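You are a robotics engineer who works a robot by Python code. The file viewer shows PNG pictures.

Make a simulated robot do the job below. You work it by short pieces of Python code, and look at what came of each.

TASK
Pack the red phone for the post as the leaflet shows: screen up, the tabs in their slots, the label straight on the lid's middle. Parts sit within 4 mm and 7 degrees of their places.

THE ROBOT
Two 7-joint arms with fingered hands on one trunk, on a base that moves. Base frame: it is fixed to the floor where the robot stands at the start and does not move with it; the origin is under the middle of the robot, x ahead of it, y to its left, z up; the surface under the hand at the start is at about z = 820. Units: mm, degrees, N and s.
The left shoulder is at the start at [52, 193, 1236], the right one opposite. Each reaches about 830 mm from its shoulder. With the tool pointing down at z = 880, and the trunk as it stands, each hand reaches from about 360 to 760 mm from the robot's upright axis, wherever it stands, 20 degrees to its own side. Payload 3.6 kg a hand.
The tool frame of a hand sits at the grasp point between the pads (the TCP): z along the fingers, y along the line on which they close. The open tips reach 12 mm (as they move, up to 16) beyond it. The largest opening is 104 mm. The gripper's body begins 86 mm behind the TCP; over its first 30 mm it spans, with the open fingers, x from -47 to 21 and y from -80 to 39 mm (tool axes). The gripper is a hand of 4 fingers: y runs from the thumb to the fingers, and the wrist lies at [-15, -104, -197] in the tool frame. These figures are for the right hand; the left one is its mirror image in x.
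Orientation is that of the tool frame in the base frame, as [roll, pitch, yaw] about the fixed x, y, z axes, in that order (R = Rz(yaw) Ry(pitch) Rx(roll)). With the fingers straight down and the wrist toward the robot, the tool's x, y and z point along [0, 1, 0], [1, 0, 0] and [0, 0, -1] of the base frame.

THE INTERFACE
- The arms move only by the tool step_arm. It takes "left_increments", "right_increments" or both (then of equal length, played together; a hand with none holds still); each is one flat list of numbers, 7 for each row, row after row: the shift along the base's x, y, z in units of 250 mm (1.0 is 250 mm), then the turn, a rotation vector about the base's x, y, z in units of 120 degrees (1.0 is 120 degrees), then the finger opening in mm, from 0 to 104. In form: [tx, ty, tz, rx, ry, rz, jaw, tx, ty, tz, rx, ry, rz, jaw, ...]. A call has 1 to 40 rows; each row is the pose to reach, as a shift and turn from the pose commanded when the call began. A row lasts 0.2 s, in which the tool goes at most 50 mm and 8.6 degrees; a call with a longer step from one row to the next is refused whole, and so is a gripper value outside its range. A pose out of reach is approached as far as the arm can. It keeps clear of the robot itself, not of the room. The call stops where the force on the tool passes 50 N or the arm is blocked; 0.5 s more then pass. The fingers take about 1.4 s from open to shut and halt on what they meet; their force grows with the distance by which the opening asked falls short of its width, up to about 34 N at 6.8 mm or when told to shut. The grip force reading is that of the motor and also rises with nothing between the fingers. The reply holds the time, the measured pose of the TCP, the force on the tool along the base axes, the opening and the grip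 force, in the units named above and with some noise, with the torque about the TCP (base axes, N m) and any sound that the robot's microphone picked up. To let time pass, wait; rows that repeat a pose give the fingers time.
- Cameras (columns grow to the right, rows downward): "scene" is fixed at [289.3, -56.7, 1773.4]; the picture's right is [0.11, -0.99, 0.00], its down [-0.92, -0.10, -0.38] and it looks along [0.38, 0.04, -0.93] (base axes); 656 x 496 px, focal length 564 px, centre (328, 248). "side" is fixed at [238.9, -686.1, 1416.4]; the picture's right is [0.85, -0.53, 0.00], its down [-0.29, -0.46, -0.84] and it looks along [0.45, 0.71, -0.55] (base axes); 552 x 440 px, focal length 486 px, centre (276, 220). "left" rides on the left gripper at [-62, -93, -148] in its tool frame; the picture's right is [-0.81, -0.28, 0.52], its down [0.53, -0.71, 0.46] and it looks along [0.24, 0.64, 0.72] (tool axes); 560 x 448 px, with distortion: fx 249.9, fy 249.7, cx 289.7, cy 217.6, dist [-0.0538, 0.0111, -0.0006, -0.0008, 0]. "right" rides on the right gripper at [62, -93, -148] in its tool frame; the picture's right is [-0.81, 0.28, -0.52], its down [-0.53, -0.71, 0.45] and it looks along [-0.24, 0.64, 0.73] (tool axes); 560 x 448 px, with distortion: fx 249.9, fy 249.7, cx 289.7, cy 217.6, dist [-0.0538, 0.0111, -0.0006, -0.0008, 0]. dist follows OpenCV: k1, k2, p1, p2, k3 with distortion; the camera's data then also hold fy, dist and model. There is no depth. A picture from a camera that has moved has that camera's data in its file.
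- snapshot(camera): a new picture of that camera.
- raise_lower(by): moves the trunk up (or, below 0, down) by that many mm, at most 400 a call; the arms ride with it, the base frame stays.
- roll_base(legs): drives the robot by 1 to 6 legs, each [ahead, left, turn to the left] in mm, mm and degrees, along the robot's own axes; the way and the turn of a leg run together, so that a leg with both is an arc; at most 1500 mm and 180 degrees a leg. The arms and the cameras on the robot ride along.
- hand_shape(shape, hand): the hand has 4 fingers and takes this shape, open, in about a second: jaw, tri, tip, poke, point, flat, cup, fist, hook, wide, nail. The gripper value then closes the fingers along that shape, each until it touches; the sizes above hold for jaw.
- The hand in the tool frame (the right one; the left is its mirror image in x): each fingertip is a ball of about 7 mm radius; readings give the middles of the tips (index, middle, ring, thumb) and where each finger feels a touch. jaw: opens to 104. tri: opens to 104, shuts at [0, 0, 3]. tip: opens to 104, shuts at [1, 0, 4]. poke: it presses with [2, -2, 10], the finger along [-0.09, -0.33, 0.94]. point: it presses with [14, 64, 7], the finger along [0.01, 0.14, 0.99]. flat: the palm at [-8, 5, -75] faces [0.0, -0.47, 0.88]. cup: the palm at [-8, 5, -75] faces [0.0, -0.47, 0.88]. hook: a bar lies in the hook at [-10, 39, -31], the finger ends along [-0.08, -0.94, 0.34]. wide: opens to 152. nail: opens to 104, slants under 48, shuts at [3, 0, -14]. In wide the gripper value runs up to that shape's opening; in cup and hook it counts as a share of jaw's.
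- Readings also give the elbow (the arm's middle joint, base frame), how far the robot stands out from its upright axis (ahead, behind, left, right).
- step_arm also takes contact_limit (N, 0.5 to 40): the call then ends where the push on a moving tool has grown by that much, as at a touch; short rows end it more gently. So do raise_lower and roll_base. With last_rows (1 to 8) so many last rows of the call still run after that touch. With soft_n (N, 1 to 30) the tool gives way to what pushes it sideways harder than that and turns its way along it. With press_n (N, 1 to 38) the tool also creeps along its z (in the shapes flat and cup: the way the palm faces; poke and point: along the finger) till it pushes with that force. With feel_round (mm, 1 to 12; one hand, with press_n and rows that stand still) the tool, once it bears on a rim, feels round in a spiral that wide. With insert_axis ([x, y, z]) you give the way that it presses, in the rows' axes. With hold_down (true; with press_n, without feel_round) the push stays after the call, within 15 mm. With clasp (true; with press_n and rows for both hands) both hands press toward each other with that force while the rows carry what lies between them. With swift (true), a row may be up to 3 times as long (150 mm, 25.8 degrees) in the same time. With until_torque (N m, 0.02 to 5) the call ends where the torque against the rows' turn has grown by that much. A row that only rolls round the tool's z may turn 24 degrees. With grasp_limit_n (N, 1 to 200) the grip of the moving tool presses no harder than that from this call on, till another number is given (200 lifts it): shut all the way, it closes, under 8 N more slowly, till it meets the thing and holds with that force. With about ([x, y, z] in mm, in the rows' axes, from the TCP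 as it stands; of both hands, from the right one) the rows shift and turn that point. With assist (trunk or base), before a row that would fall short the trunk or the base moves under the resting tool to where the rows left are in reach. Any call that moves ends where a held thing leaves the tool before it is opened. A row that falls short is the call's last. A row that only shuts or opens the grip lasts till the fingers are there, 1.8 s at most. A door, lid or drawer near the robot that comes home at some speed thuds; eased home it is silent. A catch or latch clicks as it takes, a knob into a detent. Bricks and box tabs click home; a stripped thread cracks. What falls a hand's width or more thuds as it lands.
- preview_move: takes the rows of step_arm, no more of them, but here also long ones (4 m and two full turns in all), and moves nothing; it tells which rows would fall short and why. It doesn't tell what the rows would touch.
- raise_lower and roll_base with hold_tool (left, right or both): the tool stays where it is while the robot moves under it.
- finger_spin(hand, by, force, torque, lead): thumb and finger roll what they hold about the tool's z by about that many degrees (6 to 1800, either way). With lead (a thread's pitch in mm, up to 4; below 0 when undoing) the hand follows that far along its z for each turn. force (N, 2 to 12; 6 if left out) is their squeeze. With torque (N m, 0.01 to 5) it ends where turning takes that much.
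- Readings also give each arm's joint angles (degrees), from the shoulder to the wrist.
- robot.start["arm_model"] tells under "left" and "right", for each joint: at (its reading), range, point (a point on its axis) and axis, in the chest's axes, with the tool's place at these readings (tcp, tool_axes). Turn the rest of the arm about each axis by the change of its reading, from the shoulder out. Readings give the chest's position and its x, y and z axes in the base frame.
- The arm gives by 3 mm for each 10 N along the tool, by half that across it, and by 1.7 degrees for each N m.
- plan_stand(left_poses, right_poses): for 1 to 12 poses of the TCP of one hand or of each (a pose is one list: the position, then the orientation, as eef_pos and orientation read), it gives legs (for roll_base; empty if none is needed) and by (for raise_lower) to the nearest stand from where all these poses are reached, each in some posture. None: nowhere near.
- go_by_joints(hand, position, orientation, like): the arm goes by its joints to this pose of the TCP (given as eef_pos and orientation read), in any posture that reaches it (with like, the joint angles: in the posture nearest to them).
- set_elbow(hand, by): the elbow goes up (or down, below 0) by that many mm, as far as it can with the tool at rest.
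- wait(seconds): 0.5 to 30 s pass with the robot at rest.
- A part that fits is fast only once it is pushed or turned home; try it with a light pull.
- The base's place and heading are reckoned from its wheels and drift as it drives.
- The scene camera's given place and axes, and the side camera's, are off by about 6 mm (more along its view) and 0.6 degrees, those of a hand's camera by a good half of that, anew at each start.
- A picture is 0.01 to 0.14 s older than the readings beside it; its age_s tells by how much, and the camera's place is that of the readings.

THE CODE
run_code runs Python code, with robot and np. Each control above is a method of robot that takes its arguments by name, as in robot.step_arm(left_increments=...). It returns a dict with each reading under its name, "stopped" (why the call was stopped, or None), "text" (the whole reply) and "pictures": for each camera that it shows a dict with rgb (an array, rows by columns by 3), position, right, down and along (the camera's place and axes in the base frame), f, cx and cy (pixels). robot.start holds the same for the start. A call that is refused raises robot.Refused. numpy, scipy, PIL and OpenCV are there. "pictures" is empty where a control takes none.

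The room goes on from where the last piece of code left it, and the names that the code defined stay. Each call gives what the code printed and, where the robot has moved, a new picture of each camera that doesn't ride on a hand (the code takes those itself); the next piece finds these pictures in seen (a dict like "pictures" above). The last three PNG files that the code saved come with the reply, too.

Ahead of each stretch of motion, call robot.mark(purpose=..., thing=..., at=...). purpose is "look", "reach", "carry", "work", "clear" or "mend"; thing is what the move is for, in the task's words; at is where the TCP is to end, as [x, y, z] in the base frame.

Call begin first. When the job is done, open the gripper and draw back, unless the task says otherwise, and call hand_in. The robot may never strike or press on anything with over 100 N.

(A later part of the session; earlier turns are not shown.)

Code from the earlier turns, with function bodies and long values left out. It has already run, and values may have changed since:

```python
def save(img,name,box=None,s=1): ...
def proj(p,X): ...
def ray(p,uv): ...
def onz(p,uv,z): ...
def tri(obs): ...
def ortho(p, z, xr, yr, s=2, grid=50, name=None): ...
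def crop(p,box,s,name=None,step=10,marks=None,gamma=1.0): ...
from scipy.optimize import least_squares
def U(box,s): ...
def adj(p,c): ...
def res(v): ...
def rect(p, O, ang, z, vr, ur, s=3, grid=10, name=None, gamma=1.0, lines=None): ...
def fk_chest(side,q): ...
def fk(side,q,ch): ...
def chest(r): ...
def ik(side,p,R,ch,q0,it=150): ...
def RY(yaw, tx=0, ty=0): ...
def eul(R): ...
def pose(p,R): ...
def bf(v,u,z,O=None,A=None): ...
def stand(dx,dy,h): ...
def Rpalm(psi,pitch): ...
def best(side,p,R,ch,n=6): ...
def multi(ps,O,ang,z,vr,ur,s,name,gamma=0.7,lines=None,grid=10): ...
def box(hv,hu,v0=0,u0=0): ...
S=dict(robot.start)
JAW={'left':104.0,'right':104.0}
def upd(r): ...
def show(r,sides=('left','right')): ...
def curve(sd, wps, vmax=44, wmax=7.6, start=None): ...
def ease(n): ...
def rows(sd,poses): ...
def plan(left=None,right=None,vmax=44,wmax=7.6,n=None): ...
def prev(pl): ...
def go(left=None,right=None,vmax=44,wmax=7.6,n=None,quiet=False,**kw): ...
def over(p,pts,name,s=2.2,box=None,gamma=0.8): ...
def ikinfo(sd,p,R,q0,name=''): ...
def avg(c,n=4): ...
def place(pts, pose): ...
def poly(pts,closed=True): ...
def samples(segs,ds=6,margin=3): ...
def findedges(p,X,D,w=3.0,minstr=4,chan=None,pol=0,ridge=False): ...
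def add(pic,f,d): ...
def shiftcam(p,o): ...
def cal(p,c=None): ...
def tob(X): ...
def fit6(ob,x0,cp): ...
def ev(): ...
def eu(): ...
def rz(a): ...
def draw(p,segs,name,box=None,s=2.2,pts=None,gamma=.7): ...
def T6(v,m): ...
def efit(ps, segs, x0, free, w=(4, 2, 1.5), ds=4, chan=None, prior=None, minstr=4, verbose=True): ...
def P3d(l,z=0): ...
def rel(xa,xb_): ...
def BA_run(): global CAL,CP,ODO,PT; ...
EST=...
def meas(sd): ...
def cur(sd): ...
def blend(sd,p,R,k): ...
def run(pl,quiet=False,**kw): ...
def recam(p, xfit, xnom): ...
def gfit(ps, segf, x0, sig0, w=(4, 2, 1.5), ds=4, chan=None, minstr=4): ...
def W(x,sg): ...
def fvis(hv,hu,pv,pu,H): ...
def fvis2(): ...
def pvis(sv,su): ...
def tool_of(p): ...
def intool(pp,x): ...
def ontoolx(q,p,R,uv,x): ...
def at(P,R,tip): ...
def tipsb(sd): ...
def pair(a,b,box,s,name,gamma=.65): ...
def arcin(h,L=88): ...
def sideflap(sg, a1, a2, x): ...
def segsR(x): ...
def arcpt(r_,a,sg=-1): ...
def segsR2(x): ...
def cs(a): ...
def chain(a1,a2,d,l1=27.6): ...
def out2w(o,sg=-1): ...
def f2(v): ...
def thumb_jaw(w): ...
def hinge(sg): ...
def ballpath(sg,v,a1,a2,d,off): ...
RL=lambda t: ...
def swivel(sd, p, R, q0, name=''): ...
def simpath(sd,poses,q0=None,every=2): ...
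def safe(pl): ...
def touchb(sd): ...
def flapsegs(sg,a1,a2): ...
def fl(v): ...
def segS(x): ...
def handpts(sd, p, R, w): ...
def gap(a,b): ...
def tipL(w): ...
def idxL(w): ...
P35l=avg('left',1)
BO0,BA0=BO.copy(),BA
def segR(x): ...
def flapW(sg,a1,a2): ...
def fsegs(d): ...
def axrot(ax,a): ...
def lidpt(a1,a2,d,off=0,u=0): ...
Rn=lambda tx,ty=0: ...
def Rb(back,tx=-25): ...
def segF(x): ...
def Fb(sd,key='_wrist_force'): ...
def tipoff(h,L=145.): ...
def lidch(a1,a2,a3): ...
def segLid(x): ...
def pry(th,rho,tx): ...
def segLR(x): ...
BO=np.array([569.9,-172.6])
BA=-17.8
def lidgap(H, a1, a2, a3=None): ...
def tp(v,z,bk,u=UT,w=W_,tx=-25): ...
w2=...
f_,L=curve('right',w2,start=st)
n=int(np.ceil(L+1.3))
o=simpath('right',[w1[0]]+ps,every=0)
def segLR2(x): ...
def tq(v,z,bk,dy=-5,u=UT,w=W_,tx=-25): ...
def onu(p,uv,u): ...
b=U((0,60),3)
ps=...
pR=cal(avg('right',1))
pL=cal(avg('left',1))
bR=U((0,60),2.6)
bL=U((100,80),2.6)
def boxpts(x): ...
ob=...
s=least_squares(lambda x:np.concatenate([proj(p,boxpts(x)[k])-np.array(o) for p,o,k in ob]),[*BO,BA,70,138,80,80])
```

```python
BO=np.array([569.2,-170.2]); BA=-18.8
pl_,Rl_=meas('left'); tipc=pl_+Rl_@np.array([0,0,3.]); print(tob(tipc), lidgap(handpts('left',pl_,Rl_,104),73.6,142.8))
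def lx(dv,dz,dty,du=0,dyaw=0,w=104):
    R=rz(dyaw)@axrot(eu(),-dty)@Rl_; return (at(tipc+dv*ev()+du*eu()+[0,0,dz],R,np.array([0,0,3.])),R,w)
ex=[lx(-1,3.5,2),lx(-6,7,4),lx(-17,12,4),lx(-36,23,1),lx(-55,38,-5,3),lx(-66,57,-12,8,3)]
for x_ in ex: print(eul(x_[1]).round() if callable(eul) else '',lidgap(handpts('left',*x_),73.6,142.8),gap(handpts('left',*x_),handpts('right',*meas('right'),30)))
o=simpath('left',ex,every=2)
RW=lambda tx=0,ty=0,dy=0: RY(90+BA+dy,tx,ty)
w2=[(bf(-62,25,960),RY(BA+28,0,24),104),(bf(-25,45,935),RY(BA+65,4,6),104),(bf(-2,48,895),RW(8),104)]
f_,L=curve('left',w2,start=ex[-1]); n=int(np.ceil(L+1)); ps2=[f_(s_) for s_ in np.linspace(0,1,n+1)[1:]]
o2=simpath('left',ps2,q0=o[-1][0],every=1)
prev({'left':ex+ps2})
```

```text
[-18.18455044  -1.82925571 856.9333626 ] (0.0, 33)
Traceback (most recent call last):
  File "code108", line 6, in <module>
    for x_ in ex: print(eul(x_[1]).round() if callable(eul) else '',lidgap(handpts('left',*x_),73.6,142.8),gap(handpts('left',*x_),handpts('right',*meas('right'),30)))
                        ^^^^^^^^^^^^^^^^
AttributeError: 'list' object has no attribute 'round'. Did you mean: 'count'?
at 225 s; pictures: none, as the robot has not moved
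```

```python
for x_ in ex: print(np.round(eul(x_[1])),lidgap(handpts('left',*x_),73.6,142.8),gap(handpts('left',*x_),handpts('right',*meas('right'),30)))
o=simpath('left',ex,every=2)
RW=lambda tx=0,ty=0,dy=0: RY(90+BA+dy,tx,ty)
w2=[(bf(-62,25,960),RY(BA+28,0,24),104),(bf(-25,45,935),RY(BA+65,4,6),104),(bf(-2,48,895),RW(8),104)]
f_,L=curve('left',w2,start=ex[-1]); n=int(np.ceil(L+1)); ps2=[f_(s_) for s_ in np.linspace(0,1,n+1)[1:]]
o2=simpath('left',ps2,q0=o[-1][0],every=1)
prev({'left':ex+ps2})
```

```text
[175. -51. -21.] (0.5, 32) (np.float64(7.7), 25, 36)
[175. -53. -21.] (3.1, 31) (np.float64(8.4), 24, 36)
[175. -53. -21.] (5.9, 30) (np.float64(13.8), 24, 36)
[174. -50. -21.] (8.5, 27) (np.float64(27.9), 24, 36)
[174. -44. -21.] (8.6, 24) (np.float64(44.9), 24, 36)
[174. -37. -17.] (8.7, 24) (np.float64(52.8), 24, 0)
    0 [  14.   13.  -30.  122.   47.  -58. -103.] 0.001 [229. 152. 929.]
    2 [  10.   15.  -29.  125.   46.  -57. -104.] 0.001 [212. 161. 932.]
    4 [ 10.  15. -28. 135.  43. -70. -91.] 0.0 [209. 162. 932.]
    5 [ 13.  13. -27. 140.  41. -81. -80.] 0.0 [223. 149. 929.]
    0 [ 14.   9. -28. 142.  35. -86. -72.] 0.0 [232. 131. 925.]
    1 [ 16.   5. -29. 143.  29. -92. -66.] 0.008 [242. 107. 923.]
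    2 [ 18.  -1. -29. 143.  22. -98. -62.] 0.02 [251.  77. 924.]
    3 [  19.   -5.  -30.  143.   15. -102.  -58.] 0.013 [257.  53. 926.]
    4 [  20.   -7.  -31.  142.    9. -105.  -54.] 0.0 [262.  39. 929.]
    5 [  20.  -10.  -30.  141.    6. -106.  -50.] 0.0 [265.  27. 931.]
    6 [  21.  -12.  -29.  139.    2. -106.  -46.] 0.0 [267.  16. 934.]
    7 [  21.  -14.  -28.  137.   -1. -106.  -43.] 0.0 [269.   5. 937.]
    8 [  22.  -16.  -27.  135.   -4. -106.  -39.] 0.0 [271.  -5. 941.]
    9 [  22.  -18.  -26.  133.   -7. -106.  -35.] 0.0 [273. -15. 944.]
    10 [  22.  -20.  -24.  130.  -10. -106.  -31.] 0.0 [276. -25. 948.]
    11 [  22.  -22.  -24.  128.  -14. -104.  -27.] 0.0 [274. -32. 952.]
    12 [  22.  -22.  -23.  126.  -16. -102.  -21.] 0.001 [274. -33. 952.]
    13 [  22.  -22.  -23.  123.  -18. -100.  -14.] 0.0 [275. -33. 952.]
    14 [ 22. -22. -23. 120. -20. -98.  -8.] 0.0 [276. -33. 952.]
rows {'left': 21} every row is in reach
left fingertips at the last pose, as now bent (base frame): [[631.0, -146.0, 878.0], [643.0, -132.0, 877.0], [649.0, -116.0, 881.0], [532.0, -104.0, 896.0]]
at 227 s; pictures: scene, side
```

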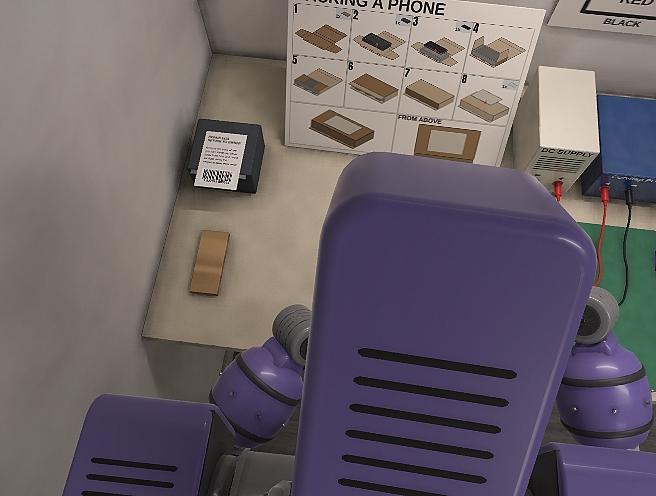

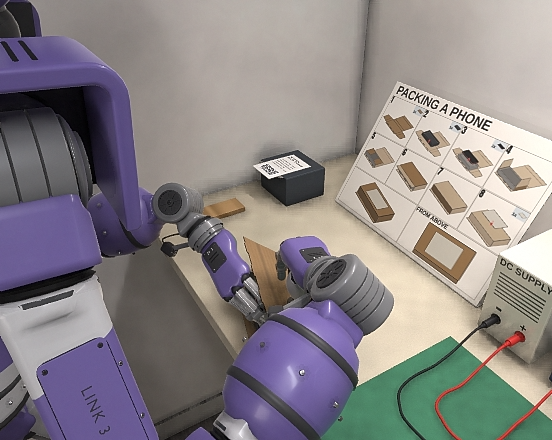

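```python
ex=[lx(-1.5,3,2.5),lx(-7,6.5,4.5),lx(-19,12,4),lx(-38,23,1),lx(-57,37,-4,3),lx(-68,50,-9,8,2)]
EST['left']=(pl_,Rl_)
robot.mark(purpose='clear',thing='both side flaps of the box',at=[float(v) for v in ex[-1][0]])
r=run(safe({'left':ex})); tipsb('left'); tipsb('right'); touchb('right')
pR=cal(avg('right',1)); pL=cal(avg('left',1))
crop(pR,(0,60,420,448),2.6,'a.png',gamma=.65,step=20); crop(pL,(100,80,500,448),2.6,'b.png',gamma=.65,step=20)
```

```text
left elbow y max 165 err 0.001 q end [ 10.  14. -27. 139.  42. -76. -84.]
t 230.5 stopped None
  left [489.4, -136.3, 900.2] [175.5, -39.2, -19.8] F [-1.0, -0.1, -0.5] M [0.0, 0.01, -0.01] w 96.7 0.0 
     q [9.9, 14.8, -27.8, 138.2, 40.9, -75.7, -85.0] elb [213.2, 161.3, 931.8] tips [[-5.5, 56.6, 4.2], [11.0, 58.9, 4.4], [27.9, 59.2, 0.5], [-0.3, -59.8, 0.7]]
  > right_touch: [-, -, -, [3.1, -25.9, 12.2]]
  > left joints allow a turn about the tool's z of: [190.0, -20.0]
  > stops so far: 1
left thumb [-82.3  65.9 895.8] index [-91.9 -50.3 896.9]
right thumb [  2.8 -60.7 908.3] index [ -4.  -18.5 926.4]
touch [ -0.9 -58.9 898.6]
at 232 s; pictures: scene, side, a.png, b.png
```

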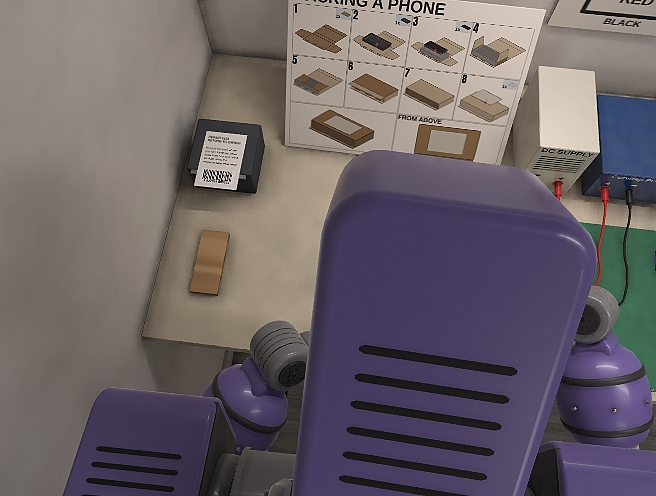

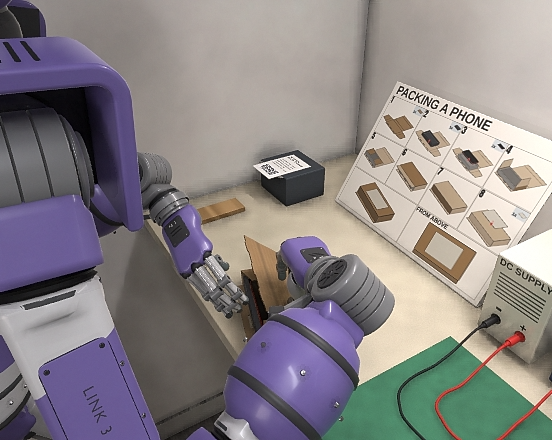

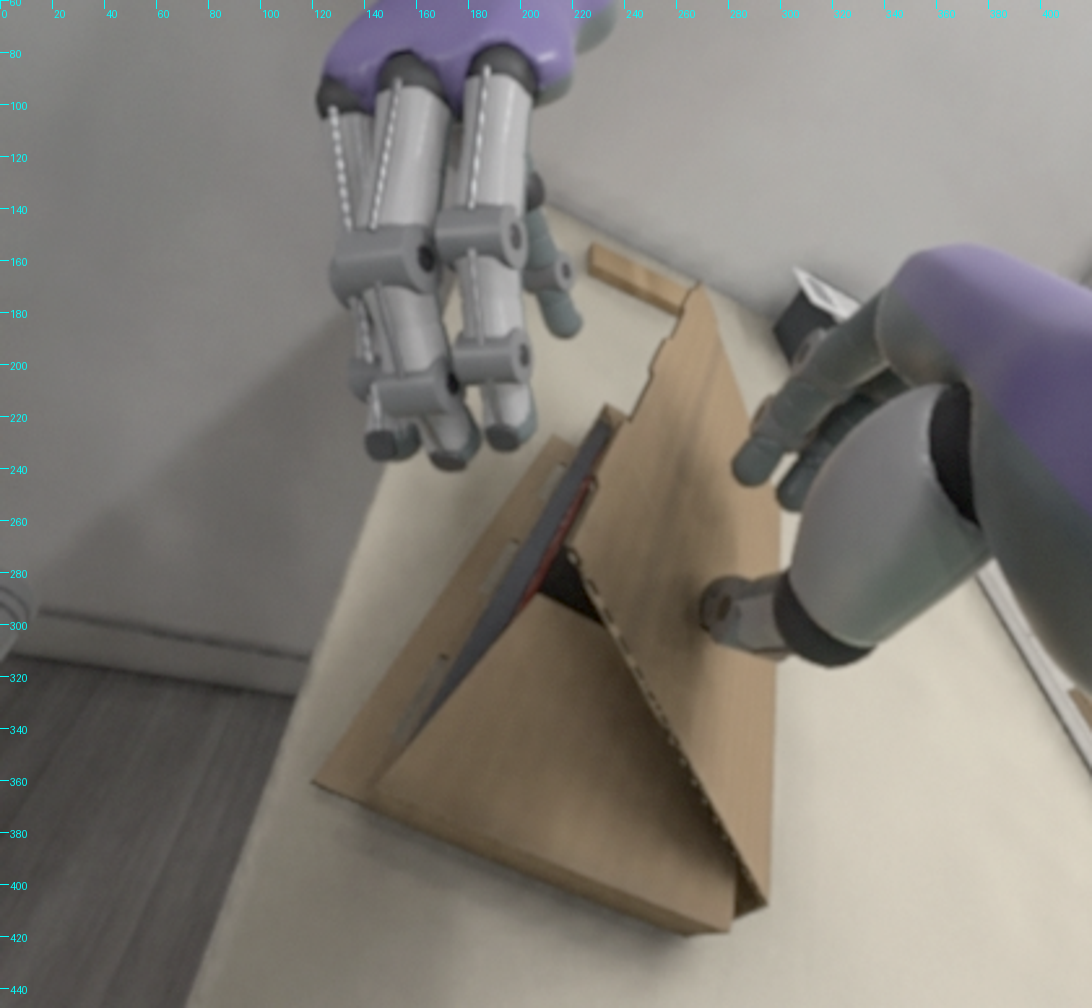

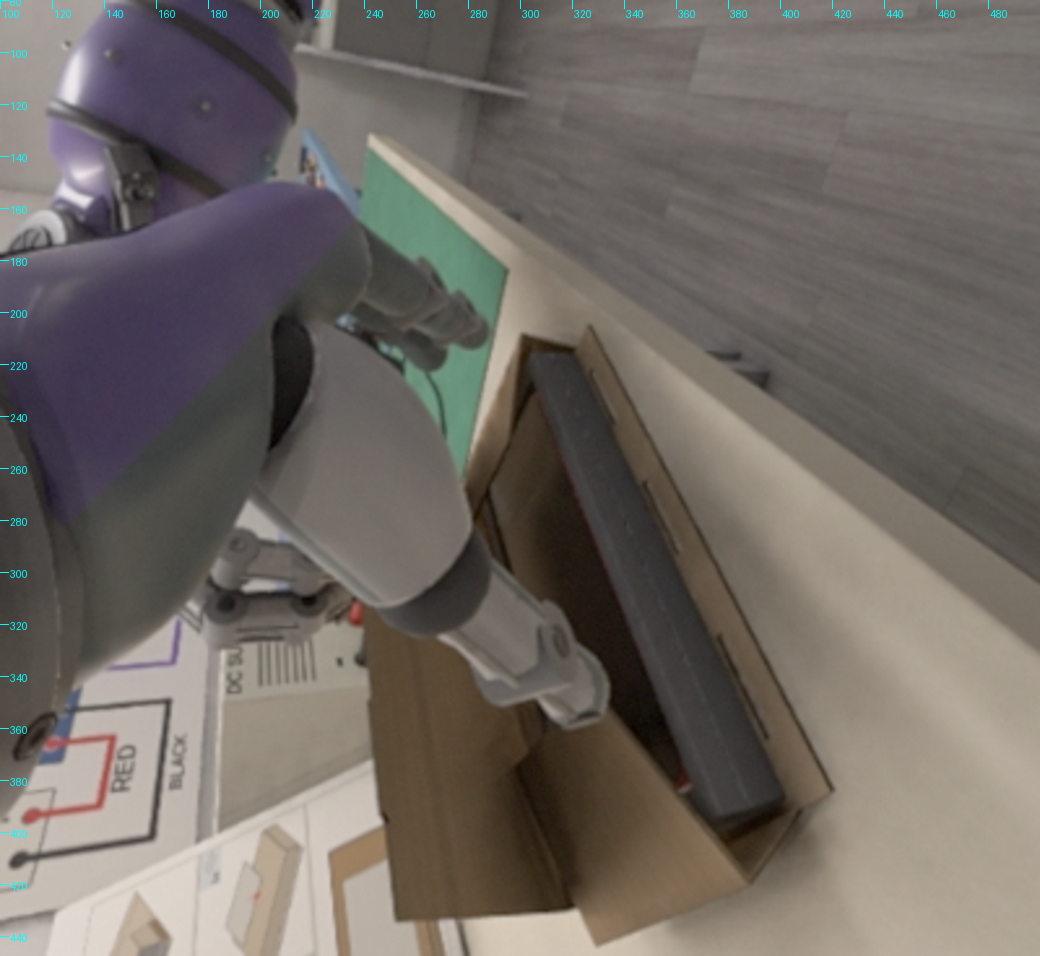

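```python
ob=[(pR,bR(312,782),'lipR'),(pR,bR(557,435),'lipL'),(pR,bR(767,906),'kinkR'),(pR,bR(568,547),'topR'),(pR,bR(698,281),'topL'),(pR,bR(731,931),'kbR'),(pL,bL(834,790),'lipL'),(pL,bL(590,324),'lipR'),(pL,bL(750,884),'kfL'),(pL,bL(522,334),'kfR'),(pL,bL(397,919),'topL')]
s=least_squares(lambda x:np.concatenate([proj(p,boxpts(x)[k])-np.array(o) for p,o,k in ob]),[*BO,BA,70,138,80,80]); print(s.x.round(1),s.fun.round(1)); print(tob([*s.x[:2],0]))
BO=s.x[:2].copy(); BA=s.x[2]; a1_=s.x[3]
tipsb('right'); touchb('right')
psR=[tq(v,z,bk,0,u,30) for v,z,bk,u in((-1,905.5,2,-59),(-7,898,1.5,-60),(-13,889,1,-60),(-18,880,.5,-60),(-22,872,0,-60),(-24,867,0,-60),(-25,865,0,-60))]
w2=[(bf(-80,18,915),RY(BA+14,0,30),104),(bf(-50,38,915),RY(BA+45,3,12),104),(bf(-4,50,900),RW(8),104)]
plL=plan(left=w2)['left']; n=len(plL); psR=psR+[psR[-1]]*(n-len(psR))
for xl,xr in zip(plL,psR):
    zc=tob(xr[0]+xr[1]@thumb_jaw(30)); a2=180-np.degrees(np.arctan2(zc[2]-11-851,59-zc[0]+4))
    print(round(a2),lidgap(handpts('left',*xl),a1_,a2),gap(handpts('left',*xl),handpts('right',*xr)))
o=simpath('left',plL,every=3); prev({'left':plL,'right':psR})
print(fk('left',np.array([38.8,15.5,-46.1,117.2,8,-83.3,27.3]),chest(S))[2][3]); swivel('left',plL[-1][0],plL[-1][1],o[-1][0])
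```

```text
[ 566.6 -168.9  -19.3   71.4  141.5   72.8   64.1] [-0.9 -0.3 -2.1 -0.8  1.9  0.9 -0.6 -0.9  0.1 -0.1  0.6  0.1 -0.7  0.4
 -0.7  0.7 -0.   0.  -0.6 -0.1 -0.2  0.5]
[-2.84363694  0.43652335  0.        ]
right thumb [  6.2 -61.1 908.3] index [ -1.  -19.  926.4]
touch [  2.5 -59.4 898.6]
146 (0.8, 24) (np.float64(44.2), 24, 36)
153 (-0.5, 12) (np.float64(29.2), 24, 0)
160 (6.4, 0) (np.float64(14.3), 24, 1)
167 (23.4, 0) (np.float64(-0.3), 24, 2)
173 (37.9, 0) (np.float64(-14.4), 27, 7)
177 (45.0, 0) (np.float64(-12.3), 17, 7)
178 (47.0, 0) (np.float64(-13.1), 13, 17)
178 (46.4, 0) (np.float64(-12.7), 3, 18)
178 (46.2, 0) (np.float64(-14.2), 2, 29)
178 (44.8, 0) (np.float64(0.0), 2, 29)
178 (42.4, 0) (np.float64(15.0), 2, 29)
178 (39.1, 0) (np.float64(28.8), 6, 29)
178 (35.1, 0) (np.float64(41.4), 7, 29)
178 (31.6, 0) (np.float64(44.7), 41, 5)
178 (29.7, 12) (np.float64(41.5), 41, 5)
    0 [ 10.  13. -28. 140.  37. -79. -80.] 0.0 [212. 149. 930.]
    3 [ 12.   2. -30. 142.  18. -92. -62.] 0.0 [222.  91. 924.]
    6 [  17.   -8.  -27.  136.    6. -101.  -48.] 0.0 [246.  38. 928.]
    9 [  18.  -16.  -25.  131.   -6. -102.  -34.] 0.0 [257.  -3. 939.]
    12 [  20.  -22.  -23.  125.  -18. -100.  -18.] 0.0 [264. -34. 951.]
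    14 [  22.  -22.  -23.  122.  -20. -100.   -9.] 0.001 [275. -34. 952.]
rows {'left': 15, 'right': 15} every row is in reach
left fingertips at the last pose, as now bent (base frame): [[630.0, -143.0, 889.0], [637.0, -128.0, 888.0], [643.0, -112.0, 892.0], [523.0, -100.0, 907.0]]
right fingertips at the last pose, as now bent (base frame): [[531.0, -177.0, 882.0], [547.0, -182.0, 882.0], [561.0, -189.0, 885.0], [524.0, -218.0, 863.0]]
[357.00354316 156.15729597 950.69386386]

    [  22.  -22.  -23.  122.  -20. -100.   -9.] [275. -34. 952.]
    [  25.  -16.  -26.  122.  -15. -102.   -2.] [290.  -4. 942.]
    [  28.  -10.  -30.  122.  -10. -104.    6.] [307.  26. 937.]
    [  32.   -4.  -34.  122.   -5. -105.   13.] [326.  55. 936.]
    [  36.    1.  -38.  122.    0. -105.   20.] [345.  83. 940.]
    [  40.    6.  -43.  122.    5. -105.   28.] [366. 108. 948.]
    [  45.   11.  -48.  122.   11. -104.   35.] [386. 131. 959.]
    [  50.   15.  -53.  122.   15. -102.   42.] [407. 152. 975.]
    [  55.   19.  -58.  122.   20. -100.   48.] [427. 170. 993.]
    [ 61.  22. -64. 122.  24. -97.  55.] [ 447.  184. 1014.]
    [ 67.  24. -71. 122.  28. -95.  61.] [ 465.  195. 1037.]
    [ 74.  26. -77. 122.  31. -91.  66.] [ 482.  203. 1063.]
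    [ 94.  26. -98. 122.  39. -80.  82.] [ 523.  206. 1145.]
    [ 80.  27. -84. 122.  34. -88.  72.] [ 497.  207. 1089.]
    [ 87.  27. -91. 122.  37. -84.  77.] [ 511.  208. 1117.]
at 235 s; pictures: scene, side
```

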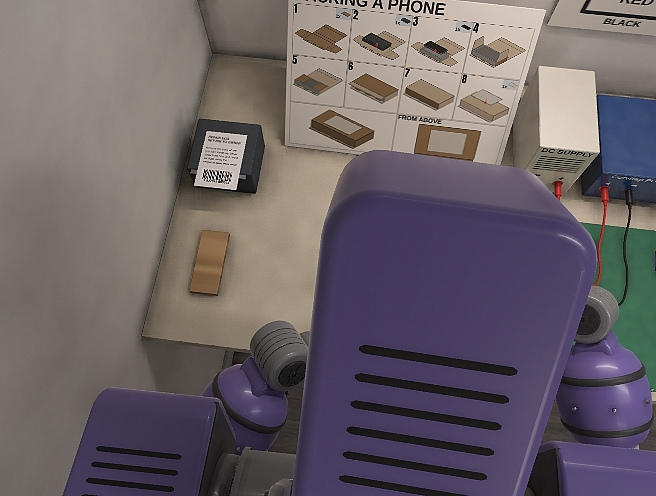

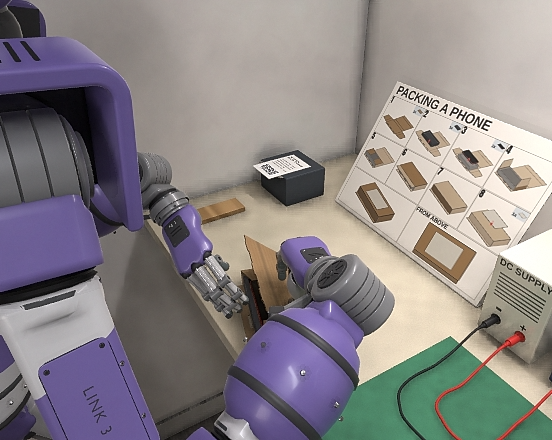

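```python
w2=[(bf(-92,45,905),RY(BA+12,0,30),104),(bf(-70,75,905),RY(BA+40,0,14),104),(bf(-30,68,900),RY(BA+72,5,3),104),(bf(-4,50,895),RW(8),104)]
plL=plan(left=w2)['left']; n=len(plL)
psR=[tq(v,z,bk,0,u,30) for v,z,bk,u in((3,907.5,2,-60),(-1,902,2,-60),(-7,895,1.5,-60),(-13,887,1,-60),(-18,879,.5,-60),(-22,872,0,-60),(-24,867,0,-60),(-25,865,0,-60))]
psR=psR+[psR[-1]]*(n-len(psR))
for xl,xr in zip(plL,psR):
    zc=tob(xr[0]+xr[1]@thumb_jaw(30)); a2=180-np.degrees(np.arctan2(zc[2]-11-851,59-zc[0]+4))
    print(round(a2),lidgap(handpts('left',*xl),a1_,a2),gap(handpts('left',*xl),handpts('right',*xr)))
o=simpath('left',plL,every=3); prev({'left':plL,'right':psR})
```

```text
143 (11.5, 24) (np.float64(48.5), 24, 0)
148 (-2.0, 24) (np.float64(37.1), 24, 0)
155 (-1.5, 12) (np.float64(27.2), 24, 1)
162 (2.2, 0) (np.float64(18.7), 26, 3)
168 (15.8, 0) (np.float64(8.4), 29, 5)
173 (28.9, 0) (np.float64(9.1), 17, 5)
177 (36.1, 0) (np.float64(6.9), 5, 5)
178 (38.3, 0) (np.float64(12.5), 5, 5)
178 (37.2, 0) (np.float64(17.1), 5, 17)
178 (35.5, 0) (np.float64(21.1), 5, 29)
178 (33.2, 0) (np.float64(28.9), 5, 29)
178 (30.8, 0) (np.float64(38.0), 6, 29)
178 (28.3, 0) (np.float64(45.8), 7, 29)
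178 (26.0, 0) (np.float64(46.9), 41, 5)
178 (24.7, 12) (np.float64(39.7), 41, 5)
    0 [ 10.  14. -27. 140.  38. -78. -81.] 0.0 [209. 157. 932.]
    3 [ 10.   8. -23. 143.  27. -90. -63.] 0.0 [212. 126. 927.]
    6 [ 15.  -1. -20. 139.  18. -99. -48.] 0.0 [237.  80. 924.]
    9 [  17.  -10.  -20.  134.    2. -101.  -33.] 0.0 [252.  30. 930.]
    12 [  20.  -19.  -21.  126.  -14. -100.  -18.] 0.0 [266. -19. 945.]
    14 [ 21. -22. -23. 121. -20. -99.  -9.] 0.0 [272. -34. 952.]
rows {'left': 15, 'right': 15} every row is in reach
left fingertips at the last pose, as now bent (base frame): [[630.0, -143.0, 884.0], [637.0, -128.0, 883.0], [643.0, -112.0, 887.0], [523.0, -100.0, 902.0]]
right fingertips at the last pose, as now bent (base frame): [[531.0, -177.0, 882.0], [547.0, -182.0, 882.0], [561.0, -189.0, 885.0], [523.0, -217.0, 863.0]]
at 237 s; pictures: scene, side
```

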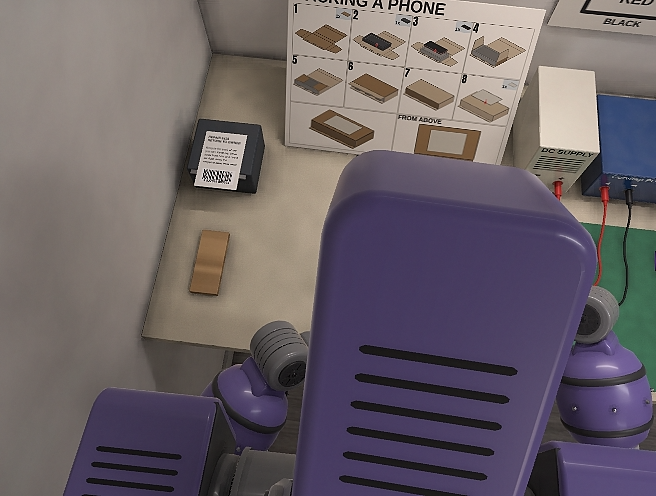

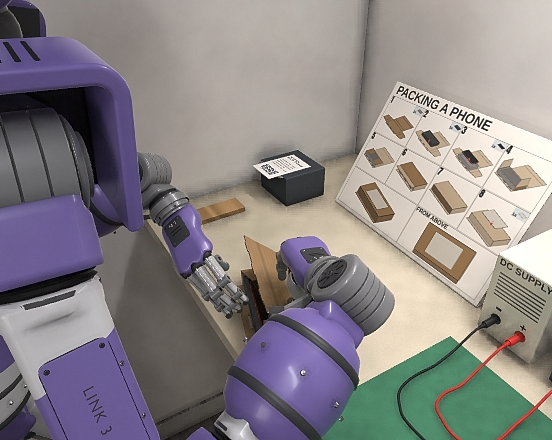

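```python
pl_,Rl_=cur('left')
w2=[(pl_+48*eu()-7*ev(),Rl_,104),(bf(-85,85,898),RY(BA+22,0,24),104),(bf(-55,88,898),RY(BA+50,0,10),104),(bf(-22,70,896),RY(BA+76,5,2),104),(bf(-4,50,893),RW(8),104)]
plL=plan(left=w2,vmax=24)['left']; n=len(plL)
psR=[tq(v,z,bk,0,u,30) for v,z,bk,u in((3,907.5,2,-60),(-1,902,2,-60),(-7,895,1.5,-60),(-13,887,1,-60),(-18,879,.5,-60),(-22,872,0,-60),(-24,867,0,-60),(-25,865,0,-60))]
psR=psR+[psR[-1]]*(n-len(psR))
for xl,xr in zip(plL,psR):
    zc=tob(xr[0]+xr[1]@thumb_jaw(30)); a2=180-np.degrees(np.arctan2(zc[2]-11-851,59-zc[0]+4))
    print(round(a2),lidgap(handpts('left',*xl),a1_,a2),gap(handpts('left',*xl),handpts('right',*xr)),tob(xl[0]).round())
o=simpath('left',plL,every=3)
```

```text
143 (14.2, 24) (np.float64(51.3), 24, 0) [-86.  18. 900.]
148 (7.9, 24) (np.float64(47.4), 24, 0) [-90.  42. 900.]
155 (3.6, 24) (np.float64(41.3), 24, 1) [-91.  59. 900.]
162 (6.6, 12) (np.float64(34.2), 24, 2) [-90.  70. 899.]
168 (11.0, 0) (np.float64(29.1), 26, 5) [-89.  79. 899.]
173 (19.0, 0) (np.float64(23.7), 29, 5) [-87.  84. 898.]
177 (27.6, 0) (np.float64(22.9), 17, 5) [-82.  86. 898.]
178 (31.5, 0) (np.float64(19.3), 5, 5) [-75.  87. 898.]
178 (32.3, 0) (np.float64(18.2), 5, 5) [-67.  88. 898.]
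178 (32.6, 0) (np.float64(23.6), 5, 17) [-59.  88. 898.]
178 (32.4, 0) (np.float64(29.1), 5, 29) [-51.  87. 898.]
178 (31.6, 0) (np.float64(32.2), 5, 29) [-43.  84. 898.]
178 (30.2, 0) (np.float64(37.9), 5, 29) [-33.  79. 897.]
178 (28.3, 0) (np.float64(43.7), 6, 29) [-24.  72. 896.]
178 (26.2, 0) (np.float64(48.8), 7, 29) [-15.  64. 895.]
178 (23.9, 0) (np.float64(47.1), 41, 5) [ -8.  55. 894.]
178 (22.7, 0) (np.float64(39.1), 41, 5) [ -4.  50. 893.]
    0 [ 10.  17. -26. 139.  44. -76. -86.] 0.0 [211. 170. 935.]
    3 [  9.  19. -18. 141.  44. -79. -77.] 0.0 [209. 184. 939.]
    6 [ 13.  10. -19. 141.  29. -91. -57.] 0.0 [226. 140. 927.]
    9 [ 16.   0. -18. 137.  17. -97. -41.] 0.0 [246.  87. 923.]
    12 [ 19.  -9. -20. 131.   1. -99. -26.] 0.0 [263.  32. 930.]
    15 [ 21. -19. -23. 123. -17. -99. -10.] 0.0 [273. -19. 945.]
    16 [ 22. -20. -24. 121. -19. -99.  -7.] 0.0 [274. -26. 948.]
at 237 s; pictures: none, as the robot has not moved
```

```python
w2[0]=(pl_+48*eu()-11*ev(),Rl_,104); w2[1]=(bf(-88,85,898),RY(BA+22,0,24),104)
plL=plan(left=w2,vmax=24)['left']
robot.mark(purpose='work',thing='lid of the box',at=[float(v) for v in psR[-1][0]])
r=run(safe({'left':plL[:8],'right':psR[:8]})); tipsb('right'); touchb('right'); print(Fb('right'))
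pR=cal(avg('right',1)); pL=cal(avg('left',1))
crop(pR,(0,60,420,448),2.6,'a.png',gamma=.65,step=20); crop(pL,(100,80,560,448),2.4,'b.png',gamma=.65,step=20)
```

```text
left elbow y max 196 err 0.0 q end [ 13.   7. -19. 140.  25. -93. -52.]
t 239.9 stopped None
  left [521.1, -60.0, 897.6] [178.8, -18.5, 14.2] F [0.1, -0.8, 0.4] M [-0.01, 0.02, 0.01] w 96.7 0.1 
     q [15.0, 12.7, -21.8, 140.2, 26.9, -89.4, -45.8] elb [238.9, 152.8, 930.4] tips [[-6.5, 56.0, 3.7], [11.0, 58.9, 4.4], [27.9, 59.2, 0.5], [-0.3, -59.8, 0.7]]
  right [529.8, -198.2, 874.0] [154.9, -0.3, 160.7] F [0.6, -0.8, 0.7] M [-0.01, 0.04, -0.01] w 30.8 0.1 
     q [7.5, 27.7, -0.7, 122.7, 78.9, -68.6, -58.3] elb [204.5, -435.0, 961.8] tips [[6.5, 22.5, 4.3], [-11.0, 21.9, 4.8], [-26.6, 22.3, 0.3], [1.3, -22.2, 3.0]]
  > right_touch: [-, -, -, [4.7, -25.5, 12.1]]
  > left joints allow a turn about the tool's z of: [260.0, -30.0]
  > right joints allow a turn about the tool's z of: [60.0, -240.0]
  > stops so far: 1
right thumb [-26.5 -58.7 861.9] index [-31.6 -17.6 879.7]
touch [-29.9 -57.8 852.3]
[ 0.8 -0.6  0.7]
at 241 s; pictures: scene, side, a.png, b.png
```

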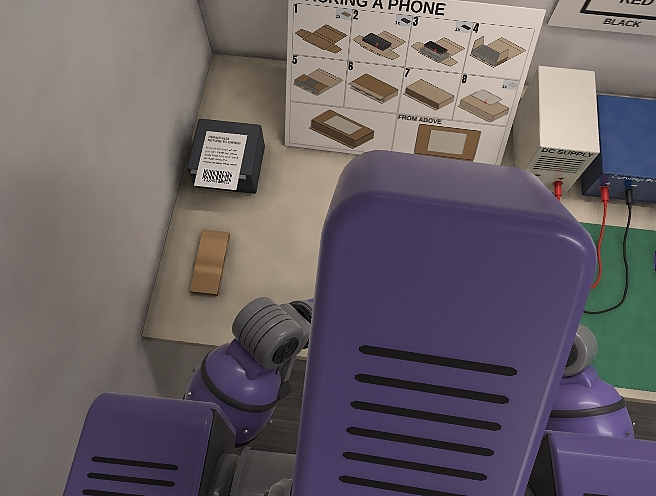

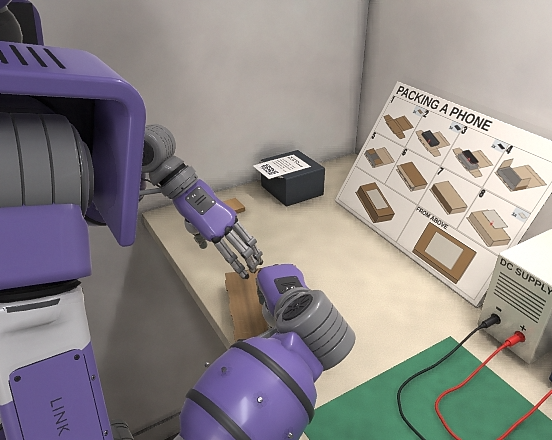

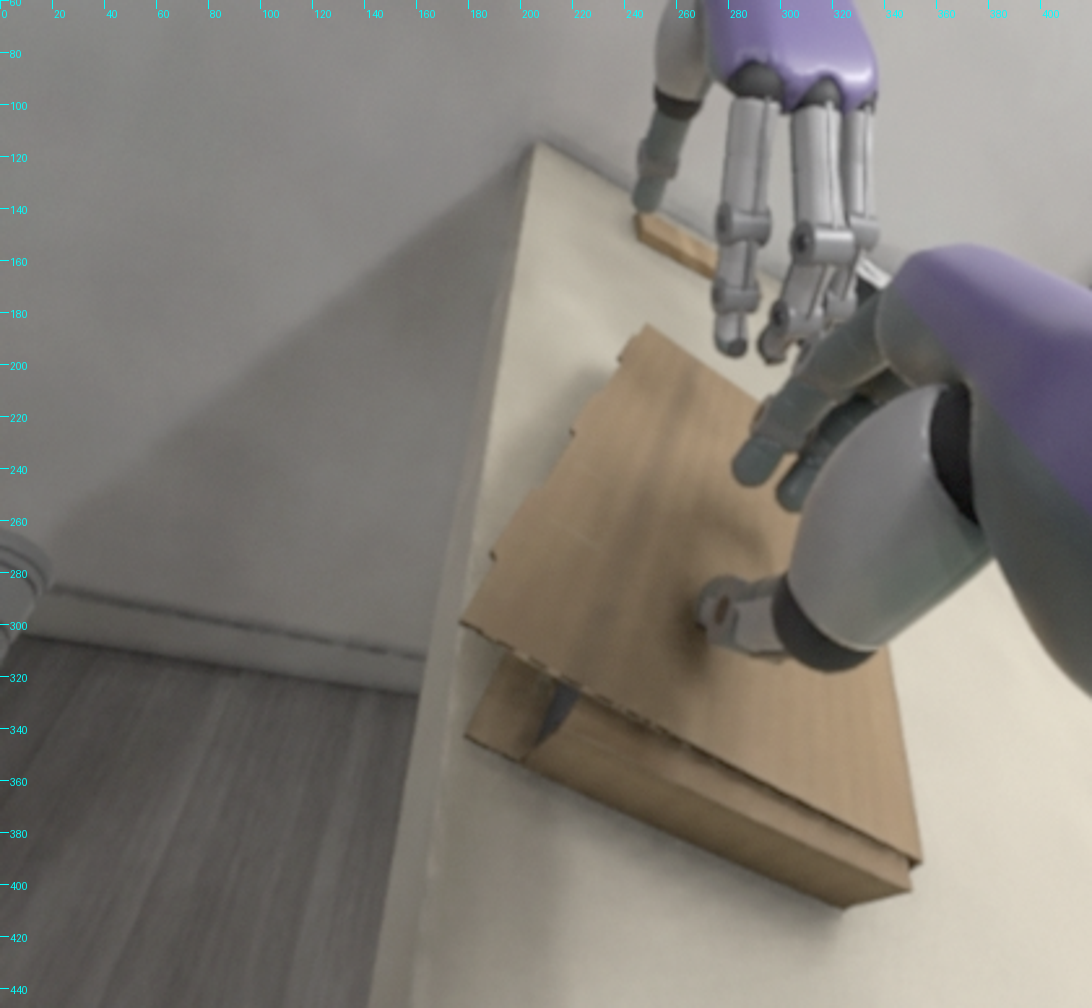

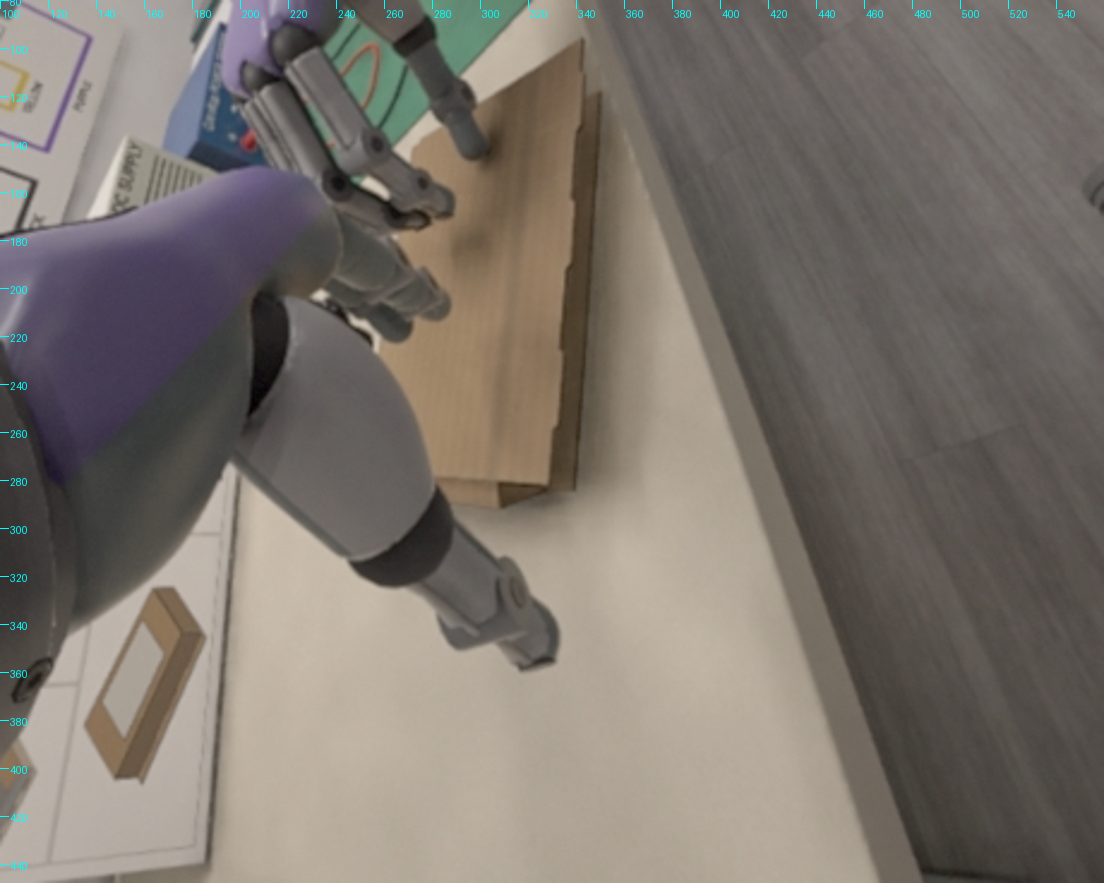

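```python
bL2=U((100,80),2.4)
ob=[(pR,bR(465,737),'lipR'),(pR,bR(845,909),'hbR'),(pR,bR(922,863),'kinkR'),(pR,bR(460,622),'topR'),(pR,bR(646,323),'topL'),(pR,bR(913,890),'kbR'),(pL,bL2(576,490),'lipL'),(pL,bL2(601,92),'lipR'),(pL,bL2(499,508),'kfL'),(pL,bL2(547,485),'topL'),(pL,bL2(583,38),'topR')]
s=least_squares(lambda x:np.concatenate([proj(p,boxpts(x)[k])-np.array(o) for p,o,k in ob]),[*BO,BA,75,178,70,70]); print(s.x.round(1),s.fun.round(1)); print(tob([*s.x[:2],0]))
BO=s.x[:2].copy(); BA=s.x[2]; a1_=s.x[3]; tipsb('right'); touchb('right'); print(BO-BO0, lidch(a1_,s.x[4],s.x[4]))
```

```text
[ 564.  -168.   -20.4   88.4  178.1   77.7   71.7] [-0.5  1.  -1.   0.6  0.   0.1 -0.4  0.2 -1.3  0.  -0.3  0.  -0.6  1.9
 -1.   0.8  0.3 -0.  -0.2  0.6 -1.6 -0. ]
[-2.77170716 -0.091899    0.        ]
right thumb [-22.5 -59.1 861.9] index [-28.4 -18.1 879.7]
touch [-26.  -58.3 852.3]
[-21.09797907  -6.04232937] (array([ 50.7, 820.8]), array([ 51.55910049, 851.68805508]), array([-51.08704231, 855.01361804]), array([-79.77199166, 855.94296232]))
at 241 s; pictures: none, as the robot has not moved
```

```python
w2=[(bf(-52,88,898),RY(BA+52,0,10),104),(bf(-20,70,895),RY(BA+77,5,2),104),(bf(-4,48,888),RW(8),104)]
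pl=plan(left=w2,vmax=24); HR=handpts('right',*meas('right'),30)
print([gap(handpts('left',*x_),HR)[0] for x_ in pl['left']])
robot.mark(purpose='reach',thing='front wall of the box',at=[float(v) for v in w2[-1][0]])
r=run(safe(pl))
r=upd(robot.hand_shape(shape='wide',hand='left')); JAW['left']=152; show(r,['left']); tipsb('left')
pR=cal(avg('right',1)); pL=cal(avg('left',1))
crop(pR,(100,0,420,448),2.4,'a.png',gamma=.65,step=20); crop(pL,(0,0,560,448),2.2,'b.png',gamma=.65,step=20)
```

```text
[np.float64(18.5), np.float64(20.7), np.float64(25.2), np.float64(29.4), np.float64(33.2), np.float64(38.9), np.float64(43.8), np.float64(47.1), np.float64(45.6), np.float64(37.3)]
left elbow y max 143 err 0.0 q end [  23.  -15.  -26.  121.  -15. -100.   -2.]
t 244.7 stopped None
  left [577.8, -121.6, 886.8] [-171.8, -0.3, 69.5] F [0.3, 0.5, -0.5] M [0.0, -0.02, 0.05] w 96.7 0.0 
     q [39.6, 7.8, -44.4, 120.3, 6.0, -101.7, 28.2] elb [363.5, 116.8, 948.5] tips [[-6.5, 56.0, 3.7], [11.0, 58.9, 4.4], [27.9, 59.2, 0.5], [-0.3, -59.8, 0.7]]
  > right_touch: [-, -, -, [3.9, -25.9, 12.3]]
  > left joints allow a turn about the tool's z of: [230.0, -50.0]
  > stops so far: 1
t 246.0 stopped None
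  left [577.7, -121.3, 886.7] [-171.8, -0.3, 69.4] F [-0.5, 0.3, 0.0] M [0.02, 0.0, -0.02] w 150.7 0.2 
     q [39.5, 7.8, -44.3, 120.4, 6.0, -101.7, 28.1] elb [362.2, 119.0, 946.2] tips [[-5.6, 81.6, -14.3], [11.1, 81.2, -10.7], [28.3, 81.7, -15.3], [-0.8, -82.3, -14.3]]
  > right_touch: [-, -, -, [4.1, -25.9, 11.4]]
  > stops so far: 1
left thumb [-82.9  47.9 912.6] index [ 79.3  42.7 889.2]
at 246 s; pictures: scene, side, a.png, b.png
```

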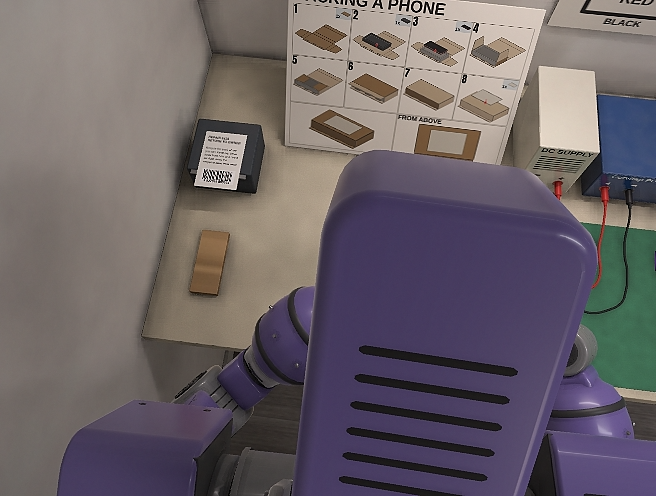

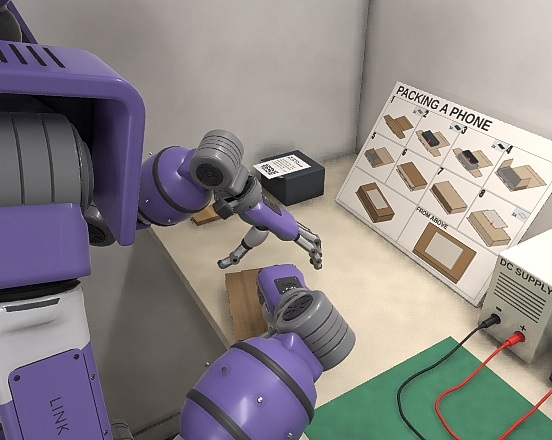

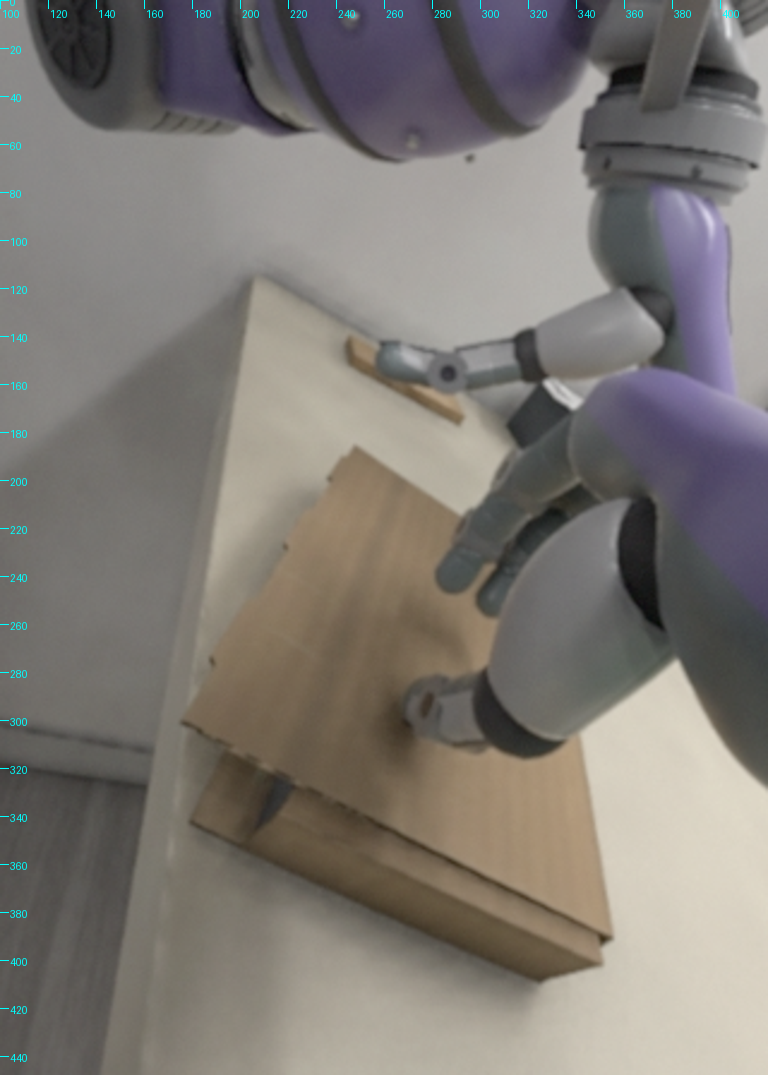

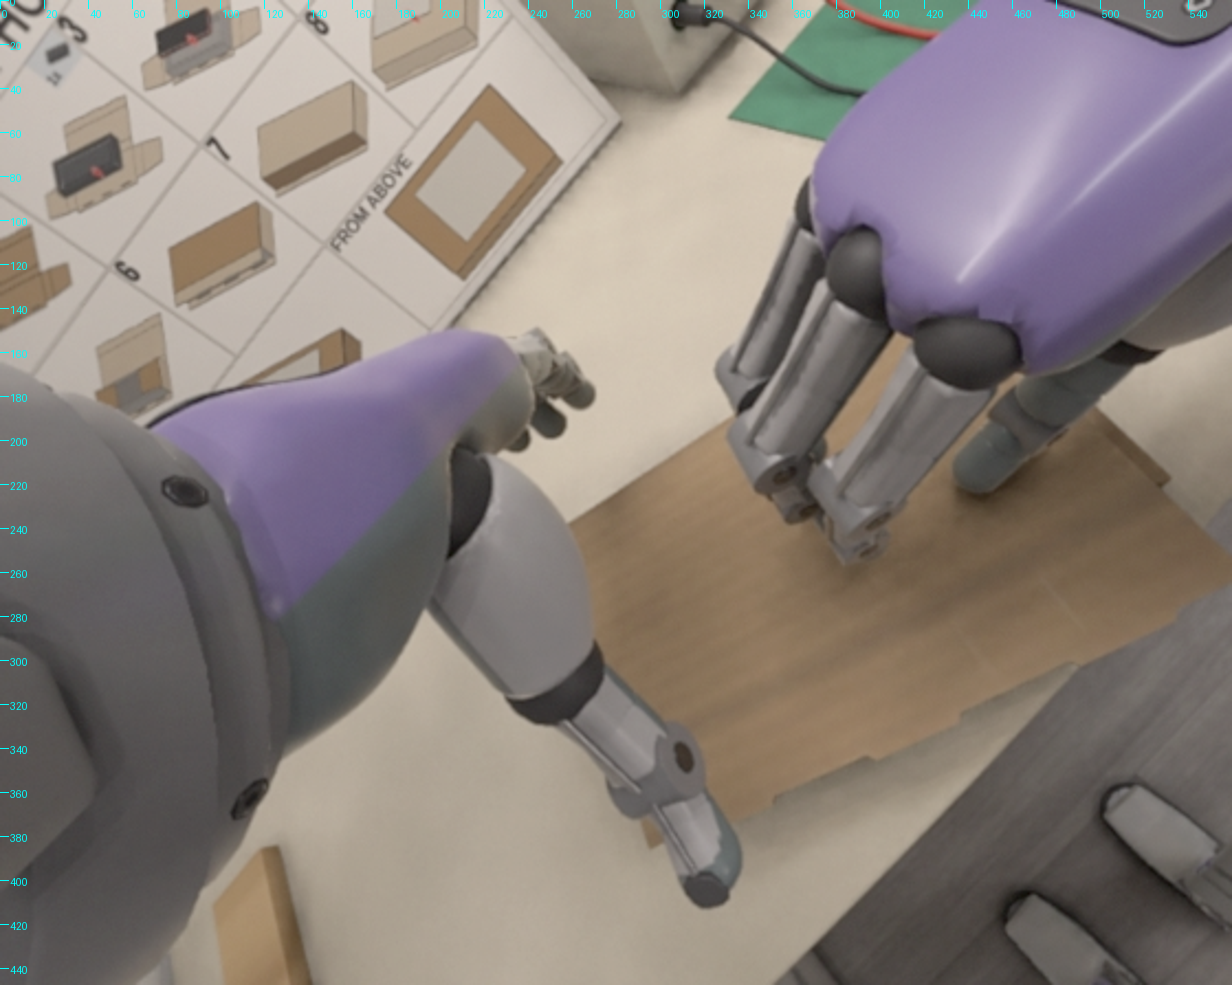

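```python
def tool_on_x(sd,p,uv,x):
    P,R=meas(sd); o=np.array(p['position']); d=ray(p,uv); d=np.array(d[1] if isinstance(d,tuple) else d)
    o_=R.T@(o-P); d_=R.T@d; return (o_+(x-o_[0])/d_[0]*d_).round(1)
print('wide knuckle',tool_on_x('left',pL,(683/2.2,757/2.2),-10),'ball',tool_on_x('left',pL,(712/2.2,860/2.2),-1))
print('jaw104 knuckle',tool_on_x('left',pL,(313.5,330),-10),'ball',tool_on_x('left',pL,(321,345),-1), tool_on_x('left',pL,(100+512/2.4,80+583/2.4),-10))
crop(pL,(250,280,370,430),8,'a.png',gamma=.6)
crop(P35l,(260,280,350,370),9,'b.png',gamma=.6)
```

```text
wide knuckle [-10.  -65.8 -31. ] ball [ -1.  -83.8 -12.8]
jaw104 knuckle [-10.  -57.9 -21.9] ball [ -1.  -60.1   3.4] [-10.  -53.6 -19. ]
at 246 s; pictures: a.png, b.png
```

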